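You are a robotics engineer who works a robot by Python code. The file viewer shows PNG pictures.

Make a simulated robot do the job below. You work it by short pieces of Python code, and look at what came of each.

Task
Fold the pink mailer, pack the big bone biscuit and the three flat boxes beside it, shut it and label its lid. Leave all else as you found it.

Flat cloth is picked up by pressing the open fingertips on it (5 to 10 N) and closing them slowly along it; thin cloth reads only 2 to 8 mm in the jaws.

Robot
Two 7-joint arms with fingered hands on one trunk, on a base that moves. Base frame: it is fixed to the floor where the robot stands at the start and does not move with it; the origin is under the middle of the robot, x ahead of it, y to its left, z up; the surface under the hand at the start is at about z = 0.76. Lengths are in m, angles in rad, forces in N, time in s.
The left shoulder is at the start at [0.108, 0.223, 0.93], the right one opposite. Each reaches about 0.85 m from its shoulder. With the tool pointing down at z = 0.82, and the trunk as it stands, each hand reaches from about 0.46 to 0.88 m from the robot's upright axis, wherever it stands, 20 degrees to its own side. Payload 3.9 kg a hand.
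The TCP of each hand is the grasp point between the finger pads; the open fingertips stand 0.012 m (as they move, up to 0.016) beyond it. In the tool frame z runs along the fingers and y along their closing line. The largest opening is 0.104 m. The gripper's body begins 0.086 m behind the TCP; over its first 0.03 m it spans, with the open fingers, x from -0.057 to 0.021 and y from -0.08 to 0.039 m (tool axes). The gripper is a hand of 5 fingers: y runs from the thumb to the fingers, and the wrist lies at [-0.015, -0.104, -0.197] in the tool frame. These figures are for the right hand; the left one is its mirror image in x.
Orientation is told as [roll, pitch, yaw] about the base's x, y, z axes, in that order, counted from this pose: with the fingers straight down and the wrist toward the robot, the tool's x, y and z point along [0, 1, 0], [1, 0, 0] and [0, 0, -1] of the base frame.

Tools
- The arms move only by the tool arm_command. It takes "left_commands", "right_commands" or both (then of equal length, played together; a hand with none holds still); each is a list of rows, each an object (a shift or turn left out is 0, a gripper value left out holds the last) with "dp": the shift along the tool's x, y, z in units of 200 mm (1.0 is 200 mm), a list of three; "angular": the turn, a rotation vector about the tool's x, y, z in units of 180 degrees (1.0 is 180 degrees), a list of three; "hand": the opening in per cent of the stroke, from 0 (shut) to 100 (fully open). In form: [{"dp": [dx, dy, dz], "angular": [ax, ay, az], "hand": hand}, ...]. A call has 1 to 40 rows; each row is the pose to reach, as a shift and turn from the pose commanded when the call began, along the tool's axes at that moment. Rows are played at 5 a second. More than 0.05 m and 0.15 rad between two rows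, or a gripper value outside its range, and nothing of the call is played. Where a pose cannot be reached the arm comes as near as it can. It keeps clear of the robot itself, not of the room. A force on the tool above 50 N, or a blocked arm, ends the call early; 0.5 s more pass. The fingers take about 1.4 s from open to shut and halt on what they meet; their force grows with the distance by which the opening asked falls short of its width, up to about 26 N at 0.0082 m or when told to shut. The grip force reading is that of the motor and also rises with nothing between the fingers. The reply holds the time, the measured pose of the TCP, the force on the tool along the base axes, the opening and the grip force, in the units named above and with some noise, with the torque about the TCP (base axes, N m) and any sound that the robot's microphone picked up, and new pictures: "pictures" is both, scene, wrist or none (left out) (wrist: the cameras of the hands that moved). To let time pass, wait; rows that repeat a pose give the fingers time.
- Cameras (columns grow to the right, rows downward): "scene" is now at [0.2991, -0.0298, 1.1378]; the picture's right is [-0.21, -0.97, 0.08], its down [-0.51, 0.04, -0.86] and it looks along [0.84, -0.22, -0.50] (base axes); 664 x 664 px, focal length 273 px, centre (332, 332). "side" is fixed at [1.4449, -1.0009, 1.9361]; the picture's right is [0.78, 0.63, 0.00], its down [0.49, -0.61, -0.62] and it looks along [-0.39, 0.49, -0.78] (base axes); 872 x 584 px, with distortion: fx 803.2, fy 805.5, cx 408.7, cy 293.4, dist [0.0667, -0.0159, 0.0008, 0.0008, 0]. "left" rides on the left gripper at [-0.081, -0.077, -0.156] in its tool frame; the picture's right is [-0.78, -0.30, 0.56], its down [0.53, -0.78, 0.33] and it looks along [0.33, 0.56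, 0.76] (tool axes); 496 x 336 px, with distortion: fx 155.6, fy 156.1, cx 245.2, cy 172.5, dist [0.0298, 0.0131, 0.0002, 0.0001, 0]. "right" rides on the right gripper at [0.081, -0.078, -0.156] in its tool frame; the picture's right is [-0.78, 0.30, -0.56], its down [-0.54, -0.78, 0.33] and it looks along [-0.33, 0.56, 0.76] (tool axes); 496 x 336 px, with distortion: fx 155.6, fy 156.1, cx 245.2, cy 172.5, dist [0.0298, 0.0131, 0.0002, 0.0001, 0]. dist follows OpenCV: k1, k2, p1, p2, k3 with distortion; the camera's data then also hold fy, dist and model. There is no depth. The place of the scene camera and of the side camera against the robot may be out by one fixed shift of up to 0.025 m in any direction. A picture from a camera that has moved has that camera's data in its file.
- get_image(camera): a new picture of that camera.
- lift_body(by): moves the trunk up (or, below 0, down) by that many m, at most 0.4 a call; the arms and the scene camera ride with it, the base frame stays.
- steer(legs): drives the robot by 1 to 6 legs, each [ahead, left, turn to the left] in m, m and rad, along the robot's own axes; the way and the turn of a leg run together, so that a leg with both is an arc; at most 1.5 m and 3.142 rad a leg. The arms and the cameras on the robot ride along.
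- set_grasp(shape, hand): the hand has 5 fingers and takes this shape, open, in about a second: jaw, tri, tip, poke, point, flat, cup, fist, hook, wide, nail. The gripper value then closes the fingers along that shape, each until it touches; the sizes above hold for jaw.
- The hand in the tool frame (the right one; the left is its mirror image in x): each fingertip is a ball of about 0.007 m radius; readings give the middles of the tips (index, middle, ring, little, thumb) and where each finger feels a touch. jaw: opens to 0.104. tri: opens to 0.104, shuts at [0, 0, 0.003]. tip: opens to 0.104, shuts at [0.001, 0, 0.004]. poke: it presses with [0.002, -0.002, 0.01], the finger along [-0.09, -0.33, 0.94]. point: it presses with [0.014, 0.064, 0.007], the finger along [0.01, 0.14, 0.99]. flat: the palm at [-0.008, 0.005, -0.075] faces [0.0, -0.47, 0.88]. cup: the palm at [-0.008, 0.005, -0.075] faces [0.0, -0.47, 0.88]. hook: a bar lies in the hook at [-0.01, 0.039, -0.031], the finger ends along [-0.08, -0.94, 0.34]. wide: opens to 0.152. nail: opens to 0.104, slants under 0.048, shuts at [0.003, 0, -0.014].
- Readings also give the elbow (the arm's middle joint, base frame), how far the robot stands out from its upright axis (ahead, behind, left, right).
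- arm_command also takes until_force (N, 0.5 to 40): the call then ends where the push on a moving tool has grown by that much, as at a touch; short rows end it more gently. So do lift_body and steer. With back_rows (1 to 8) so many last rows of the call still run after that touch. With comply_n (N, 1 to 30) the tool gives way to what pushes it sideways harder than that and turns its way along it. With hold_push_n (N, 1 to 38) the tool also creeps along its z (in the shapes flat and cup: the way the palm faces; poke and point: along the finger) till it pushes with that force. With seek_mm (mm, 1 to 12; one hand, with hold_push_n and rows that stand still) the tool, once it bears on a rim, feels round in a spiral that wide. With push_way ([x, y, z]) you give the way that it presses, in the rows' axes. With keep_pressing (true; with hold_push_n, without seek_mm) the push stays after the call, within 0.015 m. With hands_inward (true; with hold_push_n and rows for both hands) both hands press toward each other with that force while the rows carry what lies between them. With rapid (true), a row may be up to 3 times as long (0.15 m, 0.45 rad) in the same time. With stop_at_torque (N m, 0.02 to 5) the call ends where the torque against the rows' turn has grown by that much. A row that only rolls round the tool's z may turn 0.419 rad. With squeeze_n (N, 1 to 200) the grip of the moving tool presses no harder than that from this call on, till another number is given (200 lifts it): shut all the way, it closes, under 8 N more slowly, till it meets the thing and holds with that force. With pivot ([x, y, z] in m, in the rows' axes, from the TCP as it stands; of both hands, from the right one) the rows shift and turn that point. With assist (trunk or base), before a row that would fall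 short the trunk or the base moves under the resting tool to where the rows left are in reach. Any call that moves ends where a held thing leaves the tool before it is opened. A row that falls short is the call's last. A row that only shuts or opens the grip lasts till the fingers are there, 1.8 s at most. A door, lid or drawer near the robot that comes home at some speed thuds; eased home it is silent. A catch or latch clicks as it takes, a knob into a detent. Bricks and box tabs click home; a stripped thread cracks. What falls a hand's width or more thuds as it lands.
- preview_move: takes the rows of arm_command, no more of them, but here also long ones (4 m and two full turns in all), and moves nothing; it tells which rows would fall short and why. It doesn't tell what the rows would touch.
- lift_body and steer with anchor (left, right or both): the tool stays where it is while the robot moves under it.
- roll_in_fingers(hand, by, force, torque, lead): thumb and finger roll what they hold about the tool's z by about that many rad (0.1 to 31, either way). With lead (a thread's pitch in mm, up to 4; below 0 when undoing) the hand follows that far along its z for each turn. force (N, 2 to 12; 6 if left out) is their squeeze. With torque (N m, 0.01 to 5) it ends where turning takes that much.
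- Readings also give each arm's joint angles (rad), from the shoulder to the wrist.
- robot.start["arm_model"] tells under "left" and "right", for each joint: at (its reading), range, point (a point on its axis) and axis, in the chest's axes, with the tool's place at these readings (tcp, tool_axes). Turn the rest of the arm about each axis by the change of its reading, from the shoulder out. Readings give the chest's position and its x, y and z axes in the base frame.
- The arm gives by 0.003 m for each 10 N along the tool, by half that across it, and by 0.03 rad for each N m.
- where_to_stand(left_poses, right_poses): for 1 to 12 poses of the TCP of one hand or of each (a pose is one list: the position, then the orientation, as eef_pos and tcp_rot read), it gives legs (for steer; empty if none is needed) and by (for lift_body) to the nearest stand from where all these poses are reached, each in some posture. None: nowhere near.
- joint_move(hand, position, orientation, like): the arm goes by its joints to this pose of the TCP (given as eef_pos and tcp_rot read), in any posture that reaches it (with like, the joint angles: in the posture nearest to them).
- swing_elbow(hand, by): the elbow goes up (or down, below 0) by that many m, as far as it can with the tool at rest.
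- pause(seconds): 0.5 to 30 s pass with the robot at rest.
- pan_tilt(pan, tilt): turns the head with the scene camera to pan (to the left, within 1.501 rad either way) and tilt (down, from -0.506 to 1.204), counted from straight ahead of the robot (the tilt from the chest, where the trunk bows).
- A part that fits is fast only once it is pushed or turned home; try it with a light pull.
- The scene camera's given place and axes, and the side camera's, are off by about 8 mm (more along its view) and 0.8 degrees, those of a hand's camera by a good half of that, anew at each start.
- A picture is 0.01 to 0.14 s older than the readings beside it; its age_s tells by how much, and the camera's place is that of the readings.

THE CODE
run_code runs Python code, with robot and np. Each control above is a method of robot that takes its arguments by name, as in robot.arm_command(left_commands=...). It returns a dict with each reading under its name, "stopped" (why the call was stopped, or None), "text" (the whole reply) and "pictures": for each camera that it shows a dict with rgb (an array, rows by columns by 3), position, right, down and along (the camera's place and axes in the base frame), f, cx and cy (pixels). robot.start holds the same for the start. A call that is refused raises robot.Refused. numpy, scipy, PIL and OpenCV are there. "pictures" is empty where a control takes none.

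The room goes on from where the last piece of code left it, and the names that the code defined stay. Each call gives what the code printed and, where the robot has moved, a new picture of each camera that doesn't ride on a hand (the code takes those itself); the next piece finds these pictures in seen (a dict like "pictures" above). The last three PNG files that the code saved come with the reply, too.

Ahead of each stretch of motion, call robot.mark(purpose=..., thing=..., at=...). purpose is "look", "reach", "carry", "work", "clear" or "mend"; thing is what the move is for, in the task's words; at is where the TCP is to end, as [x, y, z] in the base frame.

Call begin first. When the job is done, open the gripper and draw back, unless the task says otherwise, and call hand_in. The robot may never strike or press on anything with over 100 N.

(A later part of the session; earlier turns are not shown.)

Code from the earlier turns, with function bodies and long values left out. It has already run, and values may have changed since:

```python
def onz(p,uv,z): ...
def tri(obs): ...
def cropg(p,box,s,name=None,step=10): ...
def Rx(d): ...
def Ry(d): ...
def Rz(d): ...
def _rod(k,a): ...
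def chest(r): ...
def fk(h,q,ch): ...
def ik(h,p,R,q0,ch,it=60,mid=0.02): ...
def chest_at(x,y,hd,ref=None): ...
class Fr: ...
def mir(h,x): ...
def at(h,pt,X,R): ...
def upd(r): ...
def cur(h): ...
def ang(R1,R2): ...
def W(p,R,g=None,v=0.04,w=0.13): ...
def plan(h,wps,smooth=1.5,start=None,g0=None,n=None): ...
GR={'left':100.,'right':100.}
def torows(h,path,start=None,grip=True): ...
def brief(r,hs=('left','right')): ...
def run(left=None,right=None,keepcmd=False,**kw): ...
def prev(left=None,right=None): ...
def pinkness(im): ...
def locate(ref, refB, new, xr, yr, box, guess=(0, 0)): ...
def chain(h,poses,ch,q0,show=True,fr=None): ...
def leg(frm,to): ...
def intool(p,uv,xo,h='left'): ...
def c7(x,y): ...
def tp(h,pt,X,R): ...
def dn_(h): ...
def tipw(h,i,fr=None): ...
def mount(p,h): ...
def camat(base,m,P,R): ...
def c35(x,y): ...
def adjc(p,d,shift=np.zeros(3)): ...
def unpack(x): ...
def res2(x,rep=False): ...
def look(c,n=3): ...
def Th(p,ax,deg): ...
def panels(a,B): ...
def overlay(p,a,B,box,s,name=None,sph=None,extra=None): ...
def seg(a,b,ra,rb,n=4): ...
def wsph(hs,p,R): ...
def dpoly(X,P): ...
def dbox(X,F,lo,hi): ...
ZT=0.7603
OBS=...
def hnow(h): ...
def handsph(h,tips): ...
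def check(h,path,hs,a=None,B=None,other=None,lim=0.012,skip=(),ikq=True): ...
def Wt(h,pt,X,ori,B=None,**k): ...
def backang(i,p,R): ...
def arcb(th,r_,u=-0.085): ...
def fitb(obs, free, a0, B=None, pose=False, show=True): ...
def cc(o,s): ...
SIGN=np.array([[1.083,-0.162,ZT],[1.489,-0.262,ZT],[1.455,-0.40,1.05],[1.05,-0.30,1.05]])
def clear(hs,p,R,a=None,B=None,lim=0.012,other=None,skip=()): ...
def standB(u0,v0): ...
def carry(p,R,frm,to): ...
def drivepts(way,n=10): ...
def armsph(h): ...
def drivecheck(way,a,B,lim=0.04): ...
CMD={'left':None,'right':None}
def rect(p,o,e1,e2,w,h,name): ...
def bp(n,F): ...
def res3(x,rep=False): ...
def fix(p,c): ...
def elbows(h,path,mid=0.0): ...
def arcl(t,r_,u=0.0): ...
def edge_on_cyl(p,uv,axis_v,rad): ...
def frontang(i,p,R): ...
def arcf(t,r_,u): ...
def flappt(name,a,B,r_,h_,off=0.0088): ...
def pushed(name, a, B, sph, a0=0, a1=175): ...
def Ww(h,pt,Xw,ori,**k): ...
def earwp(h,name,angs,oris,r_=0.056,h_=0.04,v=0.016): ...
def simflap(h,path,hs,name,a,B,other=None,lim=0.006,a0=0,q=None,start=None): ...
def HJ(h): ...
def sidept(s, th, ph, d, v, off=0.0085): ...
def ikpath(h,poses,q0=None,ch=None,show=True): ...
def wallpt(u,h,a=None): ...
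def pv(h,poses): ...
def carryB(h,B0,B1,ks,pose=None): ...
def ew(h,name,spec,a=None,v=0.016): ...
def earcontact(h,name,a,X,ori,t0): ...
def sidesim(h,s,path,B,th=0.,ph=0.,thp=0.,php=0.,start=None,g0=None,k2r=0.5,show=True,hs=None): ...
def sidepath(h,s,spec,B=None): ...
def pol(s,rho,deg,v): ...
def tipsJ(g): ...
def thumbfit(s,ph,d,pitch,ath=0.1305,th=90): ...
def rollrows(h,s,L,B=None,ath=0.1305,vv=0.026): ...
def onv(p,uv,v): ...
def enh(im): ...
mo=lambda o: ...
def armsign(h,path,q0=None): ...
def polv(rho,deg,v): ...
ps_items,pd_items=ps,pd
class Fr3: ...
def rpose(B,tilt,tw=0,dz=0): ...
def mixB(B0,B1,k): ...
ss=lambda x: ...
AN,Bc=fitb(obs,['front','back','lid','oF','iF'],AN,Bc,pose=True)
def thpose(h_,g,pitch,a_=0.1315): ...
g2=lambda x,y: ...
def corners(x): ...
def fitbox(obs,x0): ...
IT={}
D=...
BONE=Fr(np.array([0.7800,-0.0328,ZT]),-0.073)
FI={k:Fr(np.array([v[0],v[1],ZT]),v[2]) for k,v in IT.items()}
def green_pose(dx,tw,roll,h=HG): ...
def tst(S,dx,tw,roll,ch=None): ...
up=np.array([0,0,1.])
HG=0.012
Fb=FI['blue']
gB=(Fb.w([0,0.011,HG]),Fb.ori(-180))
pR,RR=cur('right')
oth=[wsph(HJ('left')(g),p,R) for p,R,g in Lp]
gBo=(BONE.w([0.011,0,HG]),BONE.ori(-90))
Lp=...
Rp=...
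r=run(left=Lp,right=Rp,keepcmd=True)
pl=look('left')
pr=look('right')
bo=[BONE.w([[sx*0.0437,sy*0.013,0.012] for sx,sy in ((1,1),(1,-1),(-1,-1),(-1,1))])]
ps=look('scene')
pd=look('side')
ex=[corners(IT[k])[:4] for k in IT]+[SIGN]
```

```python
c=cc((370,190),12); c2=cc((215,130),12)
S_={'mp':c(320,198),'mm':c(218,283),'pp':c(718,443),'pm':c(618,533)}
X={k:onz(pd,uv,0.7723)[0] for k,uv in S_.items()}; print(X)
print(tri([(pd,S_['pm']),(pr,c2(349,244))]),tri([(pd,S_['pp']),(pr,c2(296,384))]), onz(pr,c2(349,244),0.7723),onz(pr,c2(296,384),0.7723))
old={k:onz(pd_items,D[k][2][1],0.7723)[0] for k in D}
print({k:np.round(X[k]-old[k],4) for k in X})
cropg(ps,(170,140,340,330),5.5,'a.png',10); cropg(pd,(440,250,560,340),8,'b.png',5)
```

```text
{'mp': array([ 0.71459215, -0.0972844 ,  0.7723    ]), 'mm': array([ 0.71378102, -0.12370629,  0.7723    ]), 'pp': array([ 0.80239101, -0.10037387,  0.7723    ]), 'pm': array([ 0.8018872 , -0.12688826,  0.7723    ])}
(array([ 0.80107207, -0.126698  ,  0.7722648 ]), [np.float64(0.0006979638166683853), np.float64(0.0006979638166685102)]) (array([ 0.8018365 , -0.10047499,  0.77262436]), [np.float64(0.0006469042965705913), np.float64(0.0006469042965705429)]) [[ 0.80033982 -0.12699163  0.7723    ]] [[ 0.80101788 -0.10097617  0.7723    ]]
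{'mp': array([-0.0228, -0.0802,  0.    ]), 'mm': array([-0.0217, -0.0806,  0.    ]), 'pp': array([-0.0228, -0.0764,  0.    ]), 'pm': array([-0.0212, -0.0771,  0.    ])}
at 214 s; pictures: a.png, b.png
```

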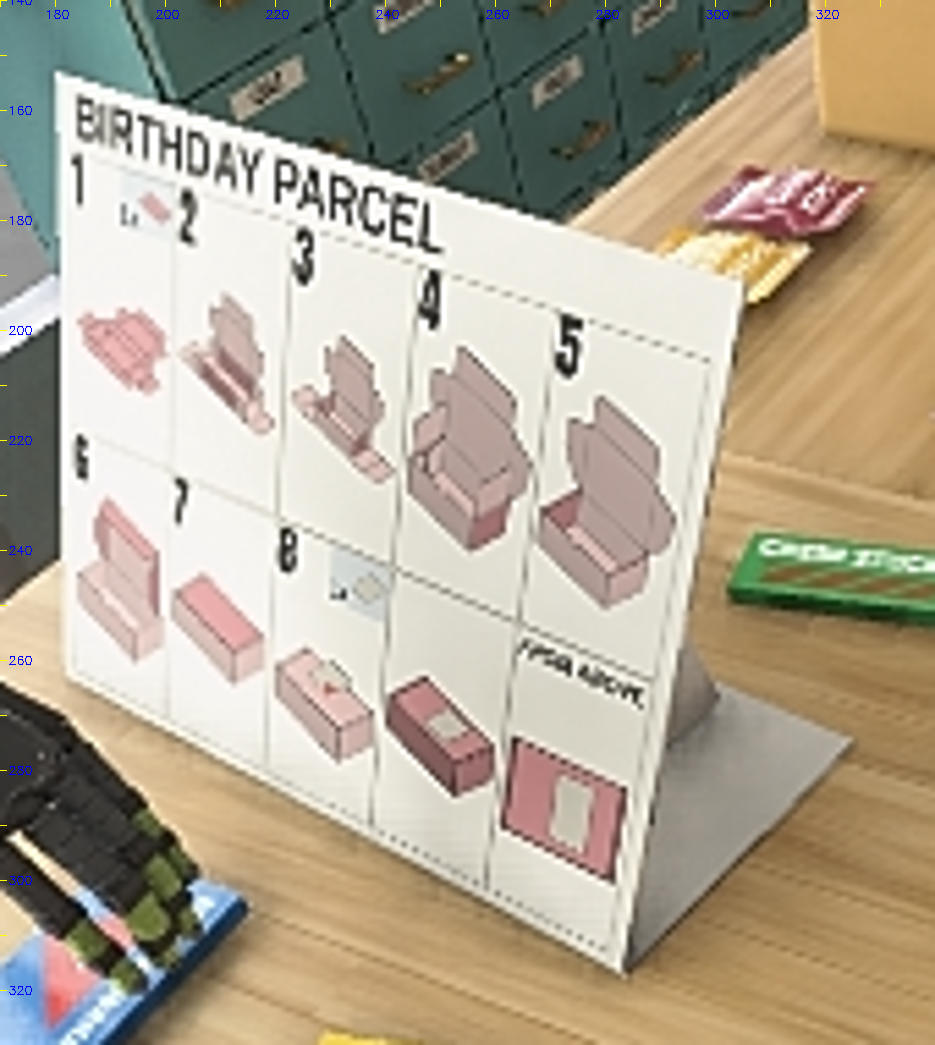

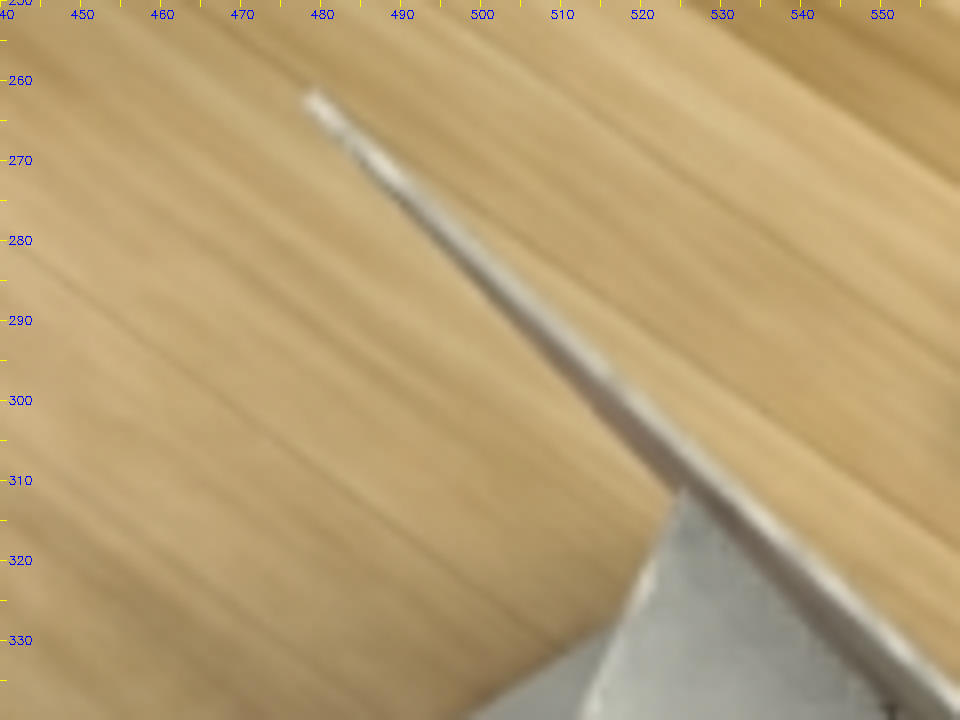

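```python
c=cc((170,140),5.5)
T_=tri([(ps,c(745,283)),(pd,(479,261.8))]); B_=onz(ps,c(625,975),ZT)[0]; print(T_,B_, onz(ps,c(855,742),ZT+0.003))
SIGN_OLD=SIGN.copy(); dS=SIGN[1]-SIGN[0]; SIGN=np.array([B_,B_+dS,T_[0]+dS,T_[0]]); print(SIGN)
BONE=Fr(np.array([0.7578,-0.1122,ZT]),-0.035); OBS['bone']=(BONE,[-0.059,-0.029,0],[0.059,0.029,0.012])
gBo=(BONE.w([0.011,0,HG]),BONE.ori(-90))
Rp=plan('right',[W(gBo[0]+up*0.032,gBo[1],50,v=0.032),W(*gBo,v=0.016)],smooth=1.0)
Lp=plan('left',[W(gB[0]+up*0.0012,gB[1],v=0.02)],smooth=1.0,n=len(Rp))
check('right',Rp,HJ('right'),AN,Bc,lim=0.025); prev(left=Lp,right=Rp)
robot.mark(purpose='reach',thing='big bone biscuit and blue flat box',at=gBo[0].tolist())
r=run(left=Lp,right=Rp,keepcmd=True)
print(r['right_elbow'])
pl=look('left'); pr=look('right')
bo=[BONE.w([[sx*0.0437,sy*0.013,0.012] for sx,sy in ((1,1),(1,-1),(-1,-1),(-1,1))])]
overlay(pl,None,Bc,(160,100,380,300),4.5,'a.png',extra=[corners(IT['blue'])[:4]])
overlay(pr,None,Bc,(140,100,360,300),4.5,'b.png',extra=bo)
```

```text
(array([ 1.04592212, -0.30501462,  1.02377702]), [np.float64(0.0005942097857684221), np.float64(0.0005942097857685502)]) [ 1.08259921 -0.16109456  0.7603    ] [[ 1.03340725 -0.34360022  0.7633    ]]
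[[ 1.08259921 -0.16109456  0.7603    ]
 [ 1.48859921 -0.26109456  0.7603    ]
 [ 1.45192212 -0.40501462  1.02377702]
 [ 1.04592212 -0.30501462  1.02377702]]
    right 1 {'bone': ('mid3', 24)}
    right 2 {'bone': ('mid3', 21)}
    right 3 {'table': ('mid3', 22), 'bone': ('mid3', 11)}
    right 4 {'table': ('mid3', 8), 'bone': ('mid3', -2)}
    right 5 {'table': ('mid3', 1), 'bone': ('idx3', -4)}
    right 6 rows, end q [ 0.98  0.11 -1.38  1.66  0.3  -1.54  1.29] elbow [0.47 0.09 0.94]
6 rows: every row is in reach
left fingertips at the last pose, as now bent (base frame): [[1.275, -0.064, 0.769], [1.27, -0.082, 0.769], [1.268, -0.098, 0.773], [1.269, -0.113, 0.792], [1.389, -0.082, 0.771]]
right fingertips at the last pose, as now bent (base frame): [[0.775, -0.143, 0.76], [0.758, -0.142, 0.76], [0.741, -0.143, 0.764], [0.727, -0.145, 0.776], [0.771, -0.077, 0.762]]
t 218.3 stopped: None
  left [ 1.3311 -0.0757  0.7715] [7.000e-03 2.000e-03 3.047e+00] F [0.4, 0.4, -0.5] M [0.02, -0.01, 0.01] gap 0.0971 0.0 q [ 0.82  1.11 -0.55  0.44  1.67 -1.82 -2.32]
  right [ 0.7689 -0.1124  0.772 ] [ 0.000e+00 -1.000e-03 -1.601e+00] F [-4.0, 1.6, 17.4] M [-0.22, -0.04, -0.06] gap 0.0492 0.0 q [ 0.92  0.1  -1.31  1.67  0.24 -1.55  1.23]
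  | right_touch: [[0.0083, 0.0339, 0.0125], [-0.008, 0.0309, 0.0118], -, -, [0.0043, -0.0372, 0.0124]]
  | left joints allow a turn about the tool's z of: [0.175, -0.873]
  | right joints allow a turn about the tool's z of: [0.873, -2.793]
[0.4745, 0.1015, 0.9266]
at 218 s; pictures: scene, side, a.png, b.png
```

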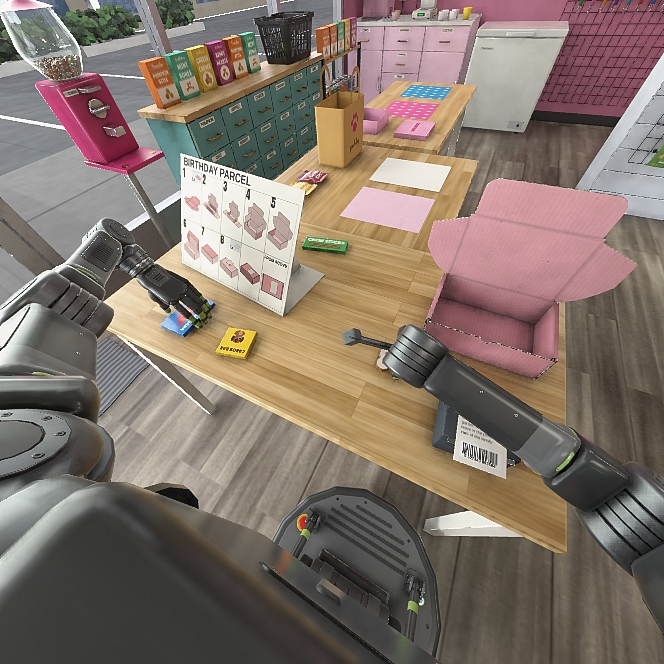

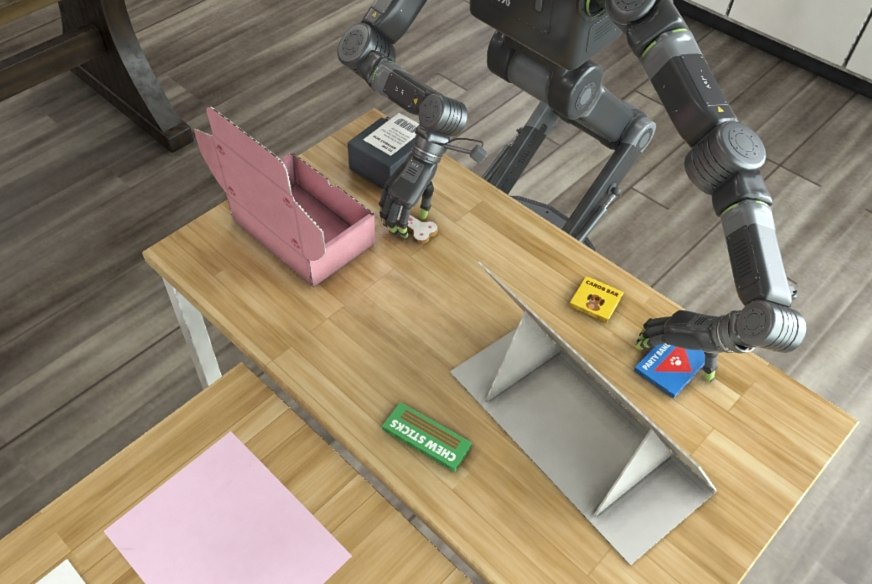

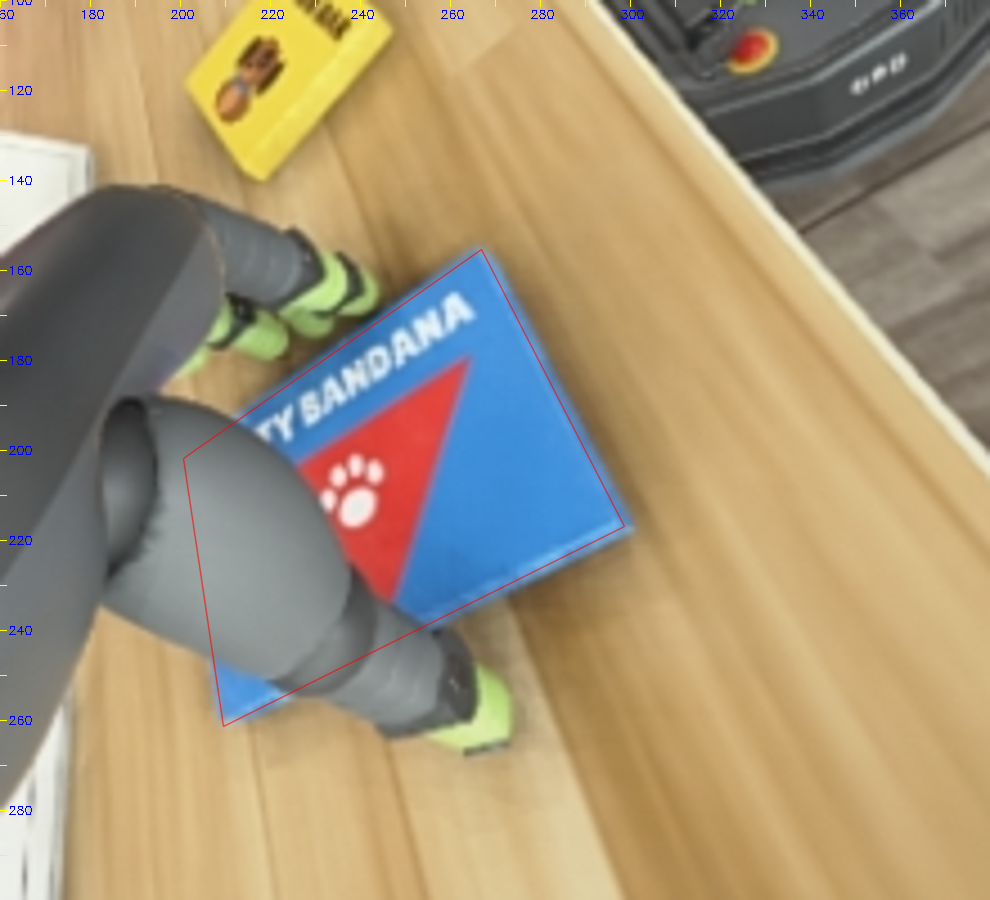

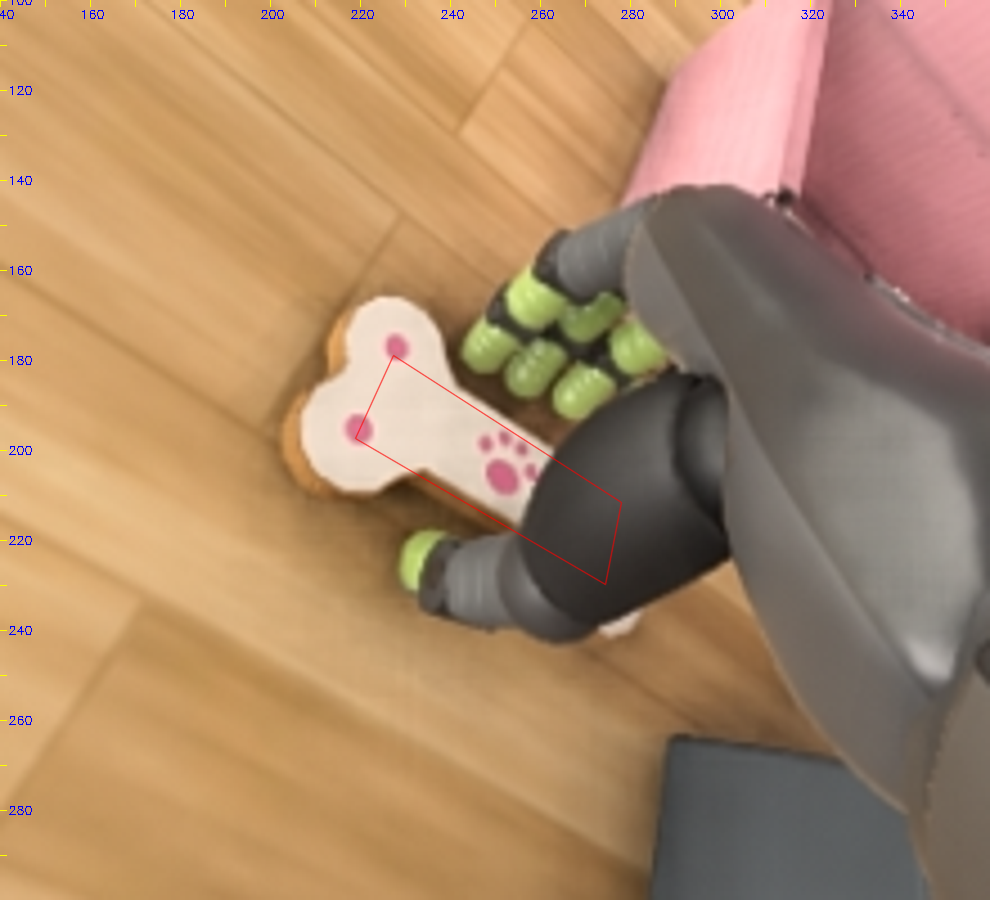

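```python
CMD['right']=(CMD['right'][0]-[0,0,0.0056],CMD['right'][1]); CMD['left']=(CMD['left'][0]-[0,0,0.002],CMD['left'][1])
pR,RR=cur('right'); pL,RL=cur('left')
pR1=pR+[0,-0.0005,0.0062]; pL1=pL+[0,0,0.0005]
Rp=[(pR1,RR,46.),(pR1,RR,0.)]; Lp=[(pL1,RL,96.),(pL1,RL,0.)]
robot.mark(purpose='reach',thing='big bone biscuit and blue flat box',at=pR1.tolist())
r=run(left=Lp,right=Rp,keepcmd=True,squeeze_n=12)
print(r['left_fingertips'],r['right_fingertips'])
pl=look('left'); pr=look('right')
overlay(pl,None,Bc,(160,100,380,300),4.5,'a.png',extra=[corners(IT['blue'])[:4]])
overlay(pr,None,Bc,(140,100,360,300),4.5,'b.png',extra=bo)
```

```text
t 219.6 stopped: stopped in row 2 (right hand): the held thing left the tool; the commanded pose is now the measured one
  left [ 1.3303 -0.0772  0.7726] [5.000e-03 1.000e-03 3.046e+00] F [-0.4, -0.4, 0.6] M [-0.01, 0.02, -0.02] gap 0.085 0.1 q [ 0.8   1.12 -0.55  0.47  1.68 -1.82 -2.3 ]
  right [ 0.768  -0.1127  0.7719] [-0.002  0.005 -1.6  ] F [0.4, -0.6, 0.6] M [-0.01, 0.02, -0.01] gap 0.0315 12.0 q [ 0.92  0.1  -1.31  1.67  0.25 -1.56  1.23]
  | right_touch: [[0.0063, 0.0176, 0.0031], [-0.011, 0.0169, 0.0023], [-0.0272, 0.0159, 0.0012], -, [0.0004, -0.0113, 0.0008]]
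  | left joints allow a turn about the tool's z of: [0.175, -0.698]
  | right joints allow a turn about the tool's z of: [0.873, -2.793]
  | stopped in row 2 (right hand): the held thing left the tool; the commanded pose is now the measured one
[[-0.0058, 0.0454, 0.0041], [0.0097, 0.0489, 0.004], [0.0271, 0.0491, -0.0004], [0.0436, 0.0546, -0.018], [-0.0003, -0.0507, 0.004]] [[0.0064, 0.0225, 0.0029], [-0.0116, 0.0227, 0.003], [-0.0276, 0.0219, 0.0012], [-0.0422, 0.0228, -0.0116], [0.0015, -0.0158, 0.0007]]
at 220 s; pictures: scene, side, a.png, b.png
```

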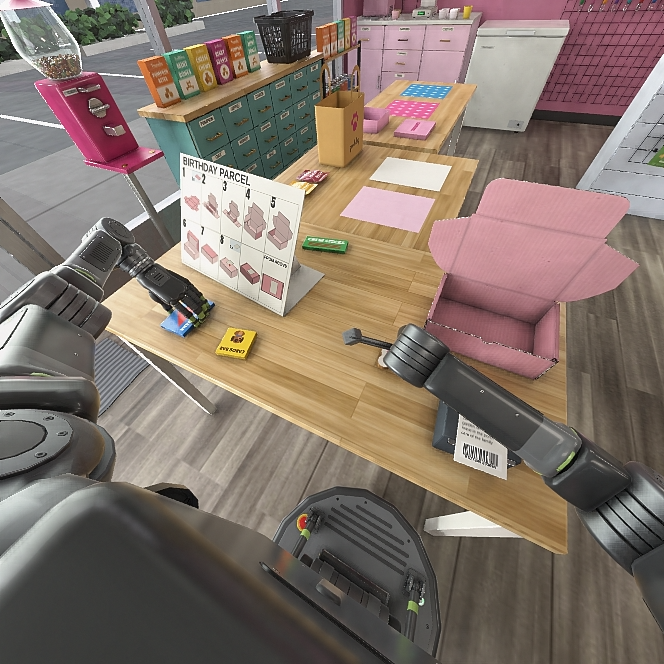

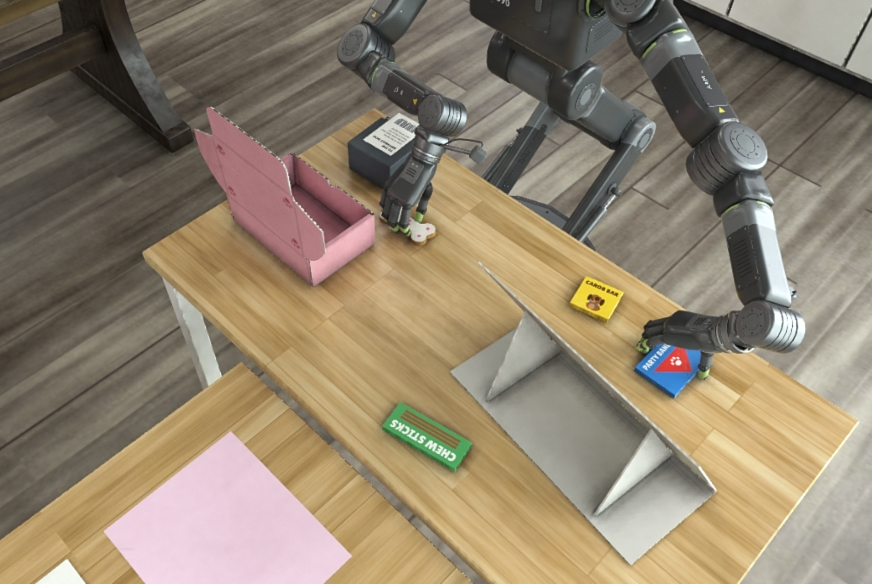

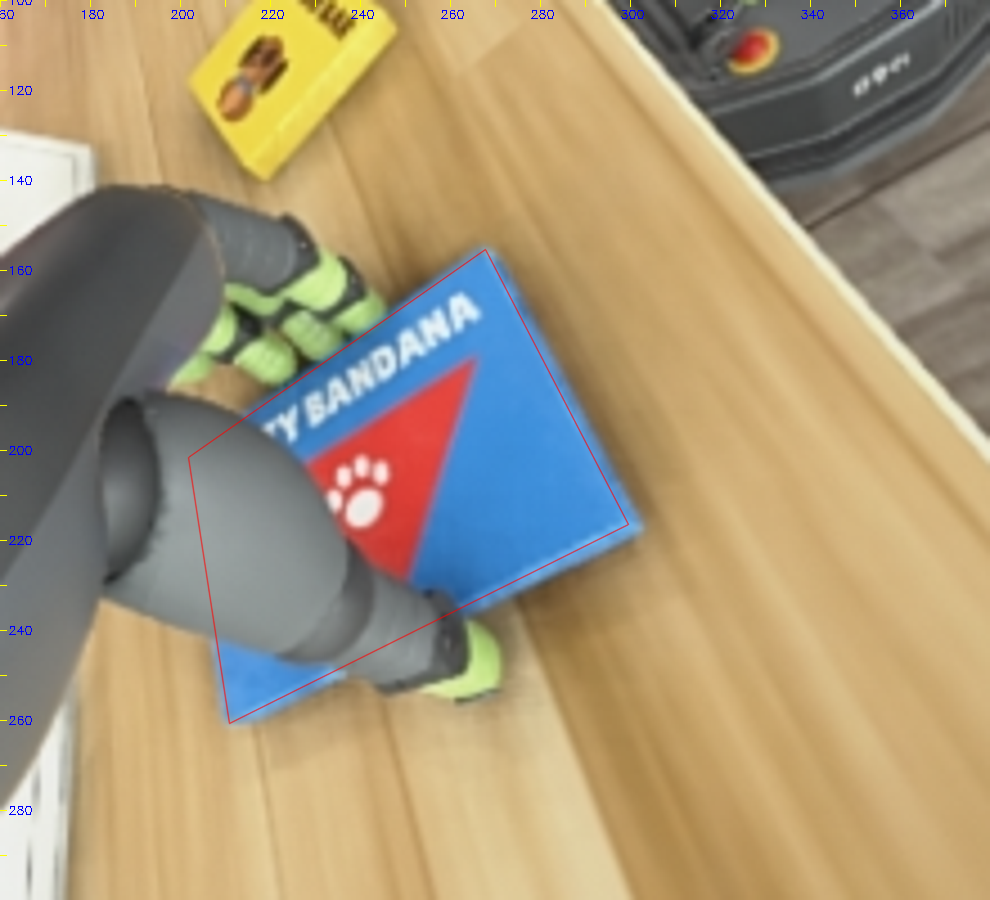

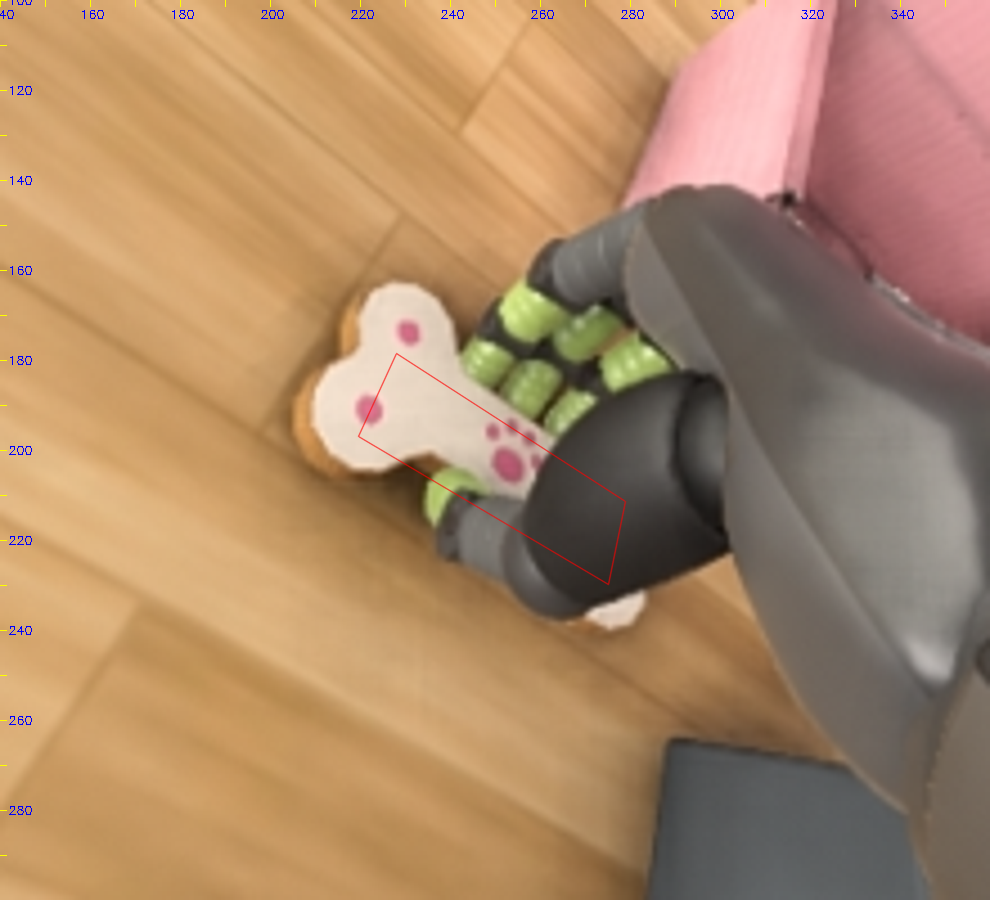

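```python
pd=look('side'); pr=look('right')
cropg(pd,(390,200,450,255),16,'a.png',5)
cropg(pr,(195,150,300,250),9,'b.png',5)
```

```text
at 220 s; pictures: a.png, b.png
```

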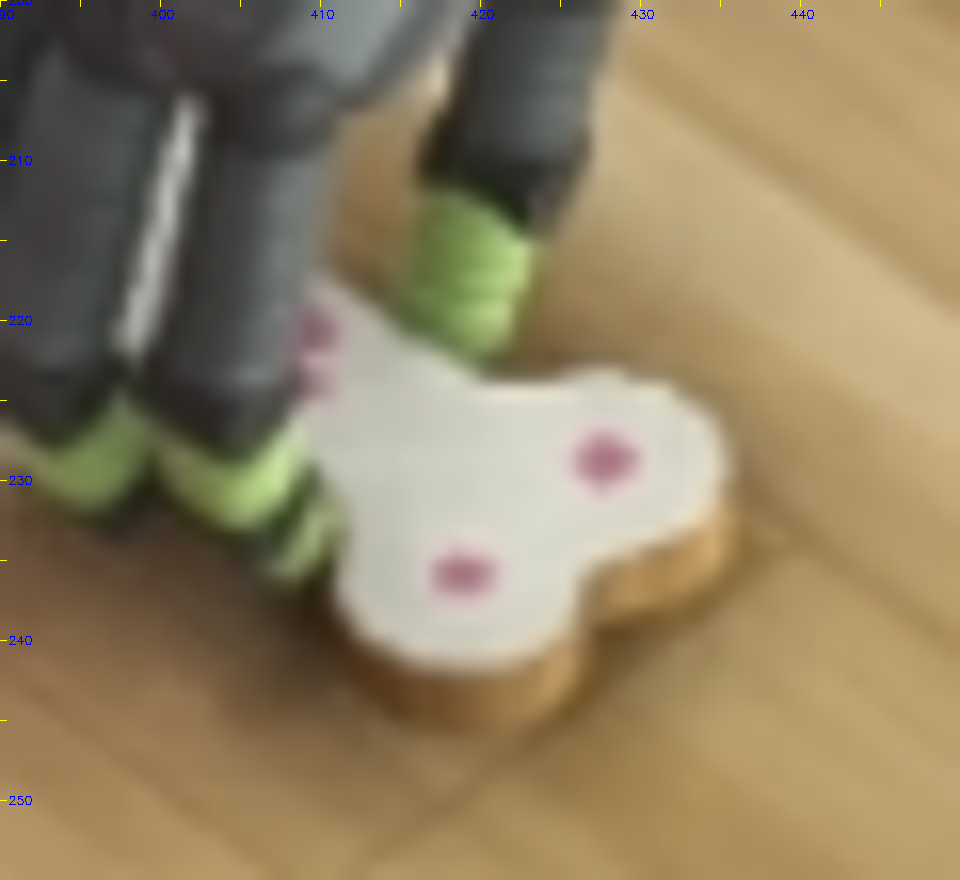

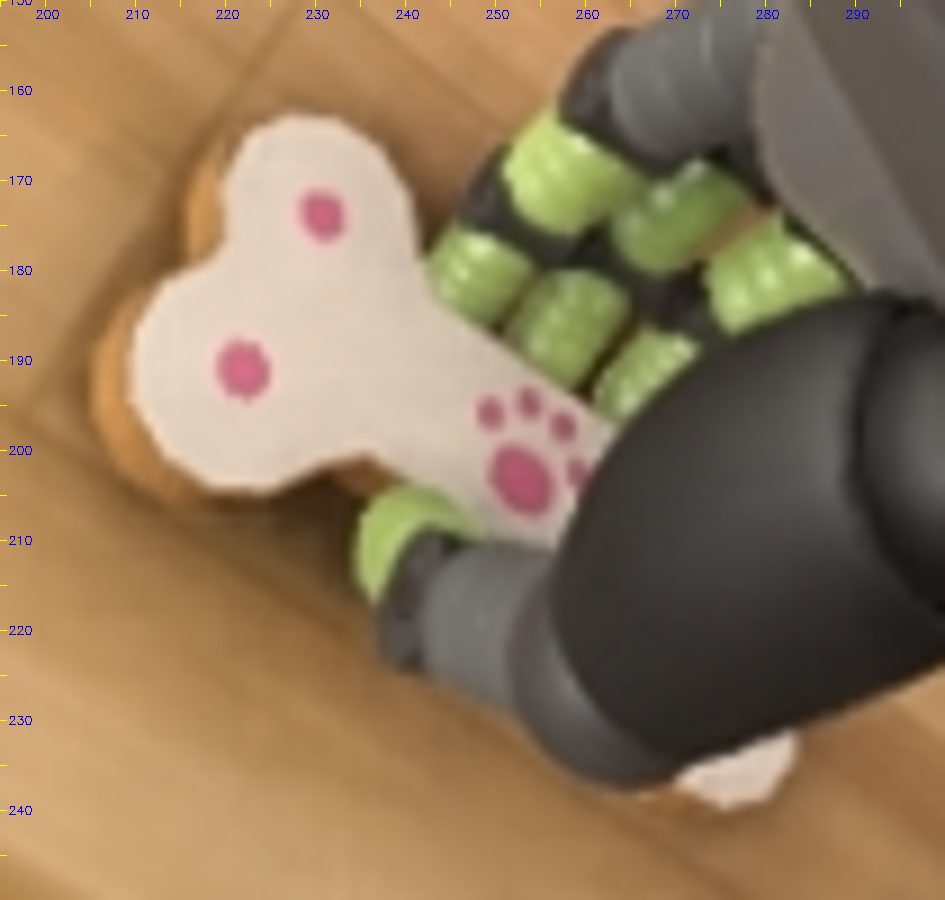

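```python
c=cc((390,200),16); c2=cc((195,150),9)
print(tri([(pd,c(463,575)),(pr,c2(323,216))]),tri([(pd,c(605,461)),(pr,c2(244,370))]))
GR['right']=0.; GR['left']=82.
pR,RR=cur('right'); pL,RL=cur('left')
def held(h,F,lo,hi,pose=None,n=5):
    p,R=pose or cur(h); g=[np.linspace(lo[i],hi[i],k) for i,k in enumerate((n+2,n,1))]
    X=F.w(np.array([[a,b,(lo[2]+hi[2])/2] for a in g[0] for b in g[1]])); return np.c_[(X-p)@R,np.full(len(X),(hi[2]-lo[2])/2)]
def withheld(h,T): return lambda g:(lambda s:(np.vstack([s[0],T]),list(s[1])+['item']*len(T)))(HJ(h)(g))
Tbone=held('right',Fr(BONE.c+[-0.001,-0.003,0],BONE.yaw),[-0.054,-0.023,0],[0.054,0.023,0.012])
Tblue=held('left',Fb,[-0.035,-0.055,0],[0.035,0.055,0.010])
OBS.pop('bone',None)
RB=Bc.ori(-2); pB=Bc.w([-0.053,0.008,0])
Rp=plan('right',[W(pR+[0,0.002,0.06],RR,v=0.025),W(pR+[-0.03,-0.02,0.112],Bc.ori(-72),v=0.035),W(Bc.w([-0.03,0.03,0.12]),Bc.ori(-15),v=0.04,w=0.14),W(pB+up*0.10,RB,v=0.03)],smooth=1.5)
Lp=[(pL,RL,0.)]*3+plan('left',[W(pL+up*0.03,RL,v=0.018),W(pL+[-0.06,0.015,0.075],RL,v=0.04),W([1.0,-0.06,0.875],Bc.ori(-180),v=0.045)],smooth=1.5,g0=0,n=len(Rp)-3)
oth=[wsph(withheld('left',Tblue)(77),p,R) for p,R,g in Lp]
check('right',[(p,R,30) for p,R,g in Rp],withheld('right',Tbone),AN,Bc,other=oth,lim=0.018)
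check('left',[(p,R,77) for p,R,g in Lp],withheld('left',Tblue),AN,Bc,lim=0.018)
prev(left=Lp,right=Rp); pv('right',[(p,R) for p,R,g in Rp[2::3]]+[(pB+up*0.10,RB),(pB+up*0.012,RB)])
```

```text
(array([ 0.80044275, -0.13373542,  0.77295658]), [np.float64(0.0003200571793565448), np.float64(0.00032005717935681364)]) (array([ 0.80255989, -0.10775298,  0.7733239 ]), [np.float64(0.00036606130544360963), np.float64(0.00036606130544359066)])
    right 0 {'table': ('item', 8)}
    right 14 {'lid': ('item', 16)}
    right 15 rows, end q [ 1.34  0.31 -1.08  0.75  1.7  -1.4  -1.25] elbow [0.4  0.05 1.05]
    left 0 {'table': ('item', 0)}
    left 1 {'table': ('item', 0)}
    left 2 {'table': ('item', 0)}
    left 3 {'table': ('item', 6)}
    left 15 rows, end q [ 0.57  1.25 -0.5   1.92  1.87 -1.36 -1.08] elbow [1.26 0.17 1.04]
15 rows: every row is in reach
left fingertips at the last pose, as now bent (base frame): [[0.955, -0.046, 0.871], [0.951, -0.062, 0.871], [0.948, -0.079, 0.875], [0.939, -0.094, 0.893], [1.049, -0.063, 0.871]]
right fingertips at the last pose, as now bent (base frame): [[0.579, -0.244, 0.86], [0.576, -0.261, 0.86], [0.573, -0.278, 0.862], [0.572, -0.292, 0.875], [0.539, -0.244, 0.862]]
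    every row is in reach
at 220 s; pictures: scene, side
```

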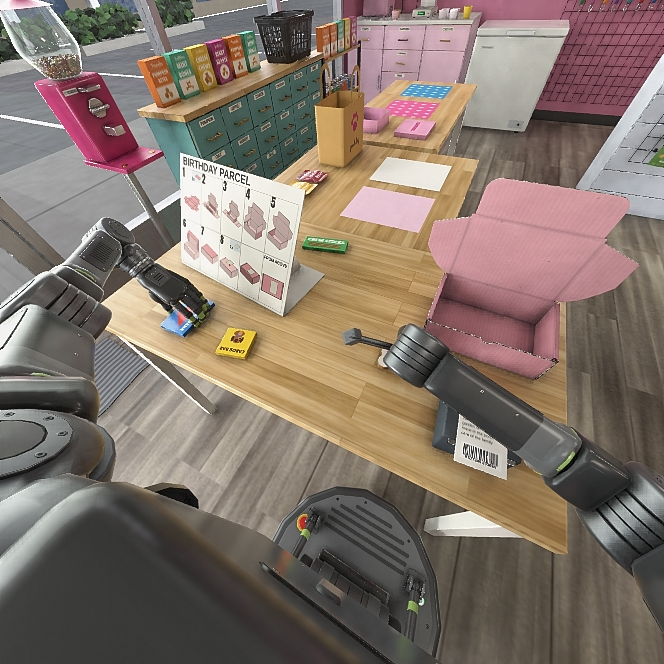

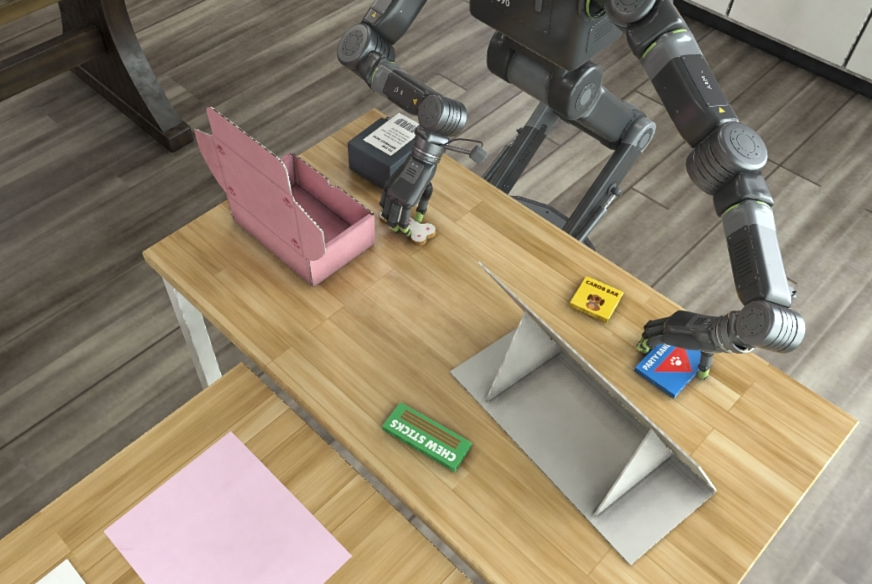

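```python
RB=Bc.ori(-0.5); pB=Bc.w([-0.053,0.009,0])
Rp=plan('right',[W(pR+[0,0.002,0.06],RR,v=0.025),W(pR+[-0.03,-0.02,0.112],Bc.ori(-72),v=0.035),W(Bc.w([-0.03,0.03,0.12]),Bc.ori(-15),v=0.04,w=0.14),W(pB+up*0.10,RB,v=0.03)],smooth=1.5)
Lp=[(pL,RL,0.)]
robot.mark(purpose='carry',thing='big bone biscuit',at=(pB+up*0.013).tolist())
r=run(left=Lp,right=Rp,keepcmd=True,squeeze_n=12)
print(r['left_fingertips'],r['right_fingertips'])
pl=look('left'); pr=look('right'); ps=look('scene')
overlay(pl,None,Bc,(160,100,380,300),4.5,'a.png',extra=[corners(IT['blue'])[:4]])
overlay(pr,AN,Bc,(140,60,400,300),4,'b.png')
overlay(ps,AN,Bc,(380,160,660,400),4,'c.png')
```

```text
t 223.8 stopped: None
  left [ 1.3308 -0.0738  0.7729] [5.000e-03 1.000e-03 3.046e+00] F [-0.3, 0.5, 0.4] M [-0.05, -0.02, -0.01] gap 0.0745 12.3 q [ 0.79  1.13 -0.54  0.48  1.69 -1.82 -2.3 ]
  right [ 0.5539 -0.2453  0.8622] [-0.001  0.    -0.119] F [0.1, 0.3, -0.3] M [0.0, -0.01, -0.01] gap 0.0276 11.9 q [ 1.3   0.29 -0.94  0.77  1.58 -1.46 -1.26]
  | left_touch: [[-0.0058, 0.0312, 0.0035], [0.0105, 0.0314, 0.0035], [0.0276, 0.0313, 0.0001], -, [0.0003, -0.0479, -0.0005]]
  | right_touch: [[0.0063, 0.018, 0.0032], [-0.0113, 0.0161, 0.0042], [-0.0274, 0.015, 0.0009], -, [0.0003, -0.0099, 0.0011]]
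  | left joints allow a turn about the tool's z of: [0.349, -0.698]
  | right joints allow a turn about the tool's z of: [3.316, -0.175]
[[-0.0056, 0.0356, 0.0044], [0.0108, 0.0365, 0.004], [0.0284, 0.0371, 0.0004], [0.0417, 0.039, -0.0123], [-0.0001, -0.0539, 0.0035]] [[0.005, 0.0223, 0.0038], [-0.0117, 0.0221, 0.0044], [-0.0281, 0.0206, 0.0009], [-0.042, 0.0179, -0.0122], [0.001, -0.0164, 0.0015]]
at 224 s; pictures: scene, side, a.png, b.png, c.png
```

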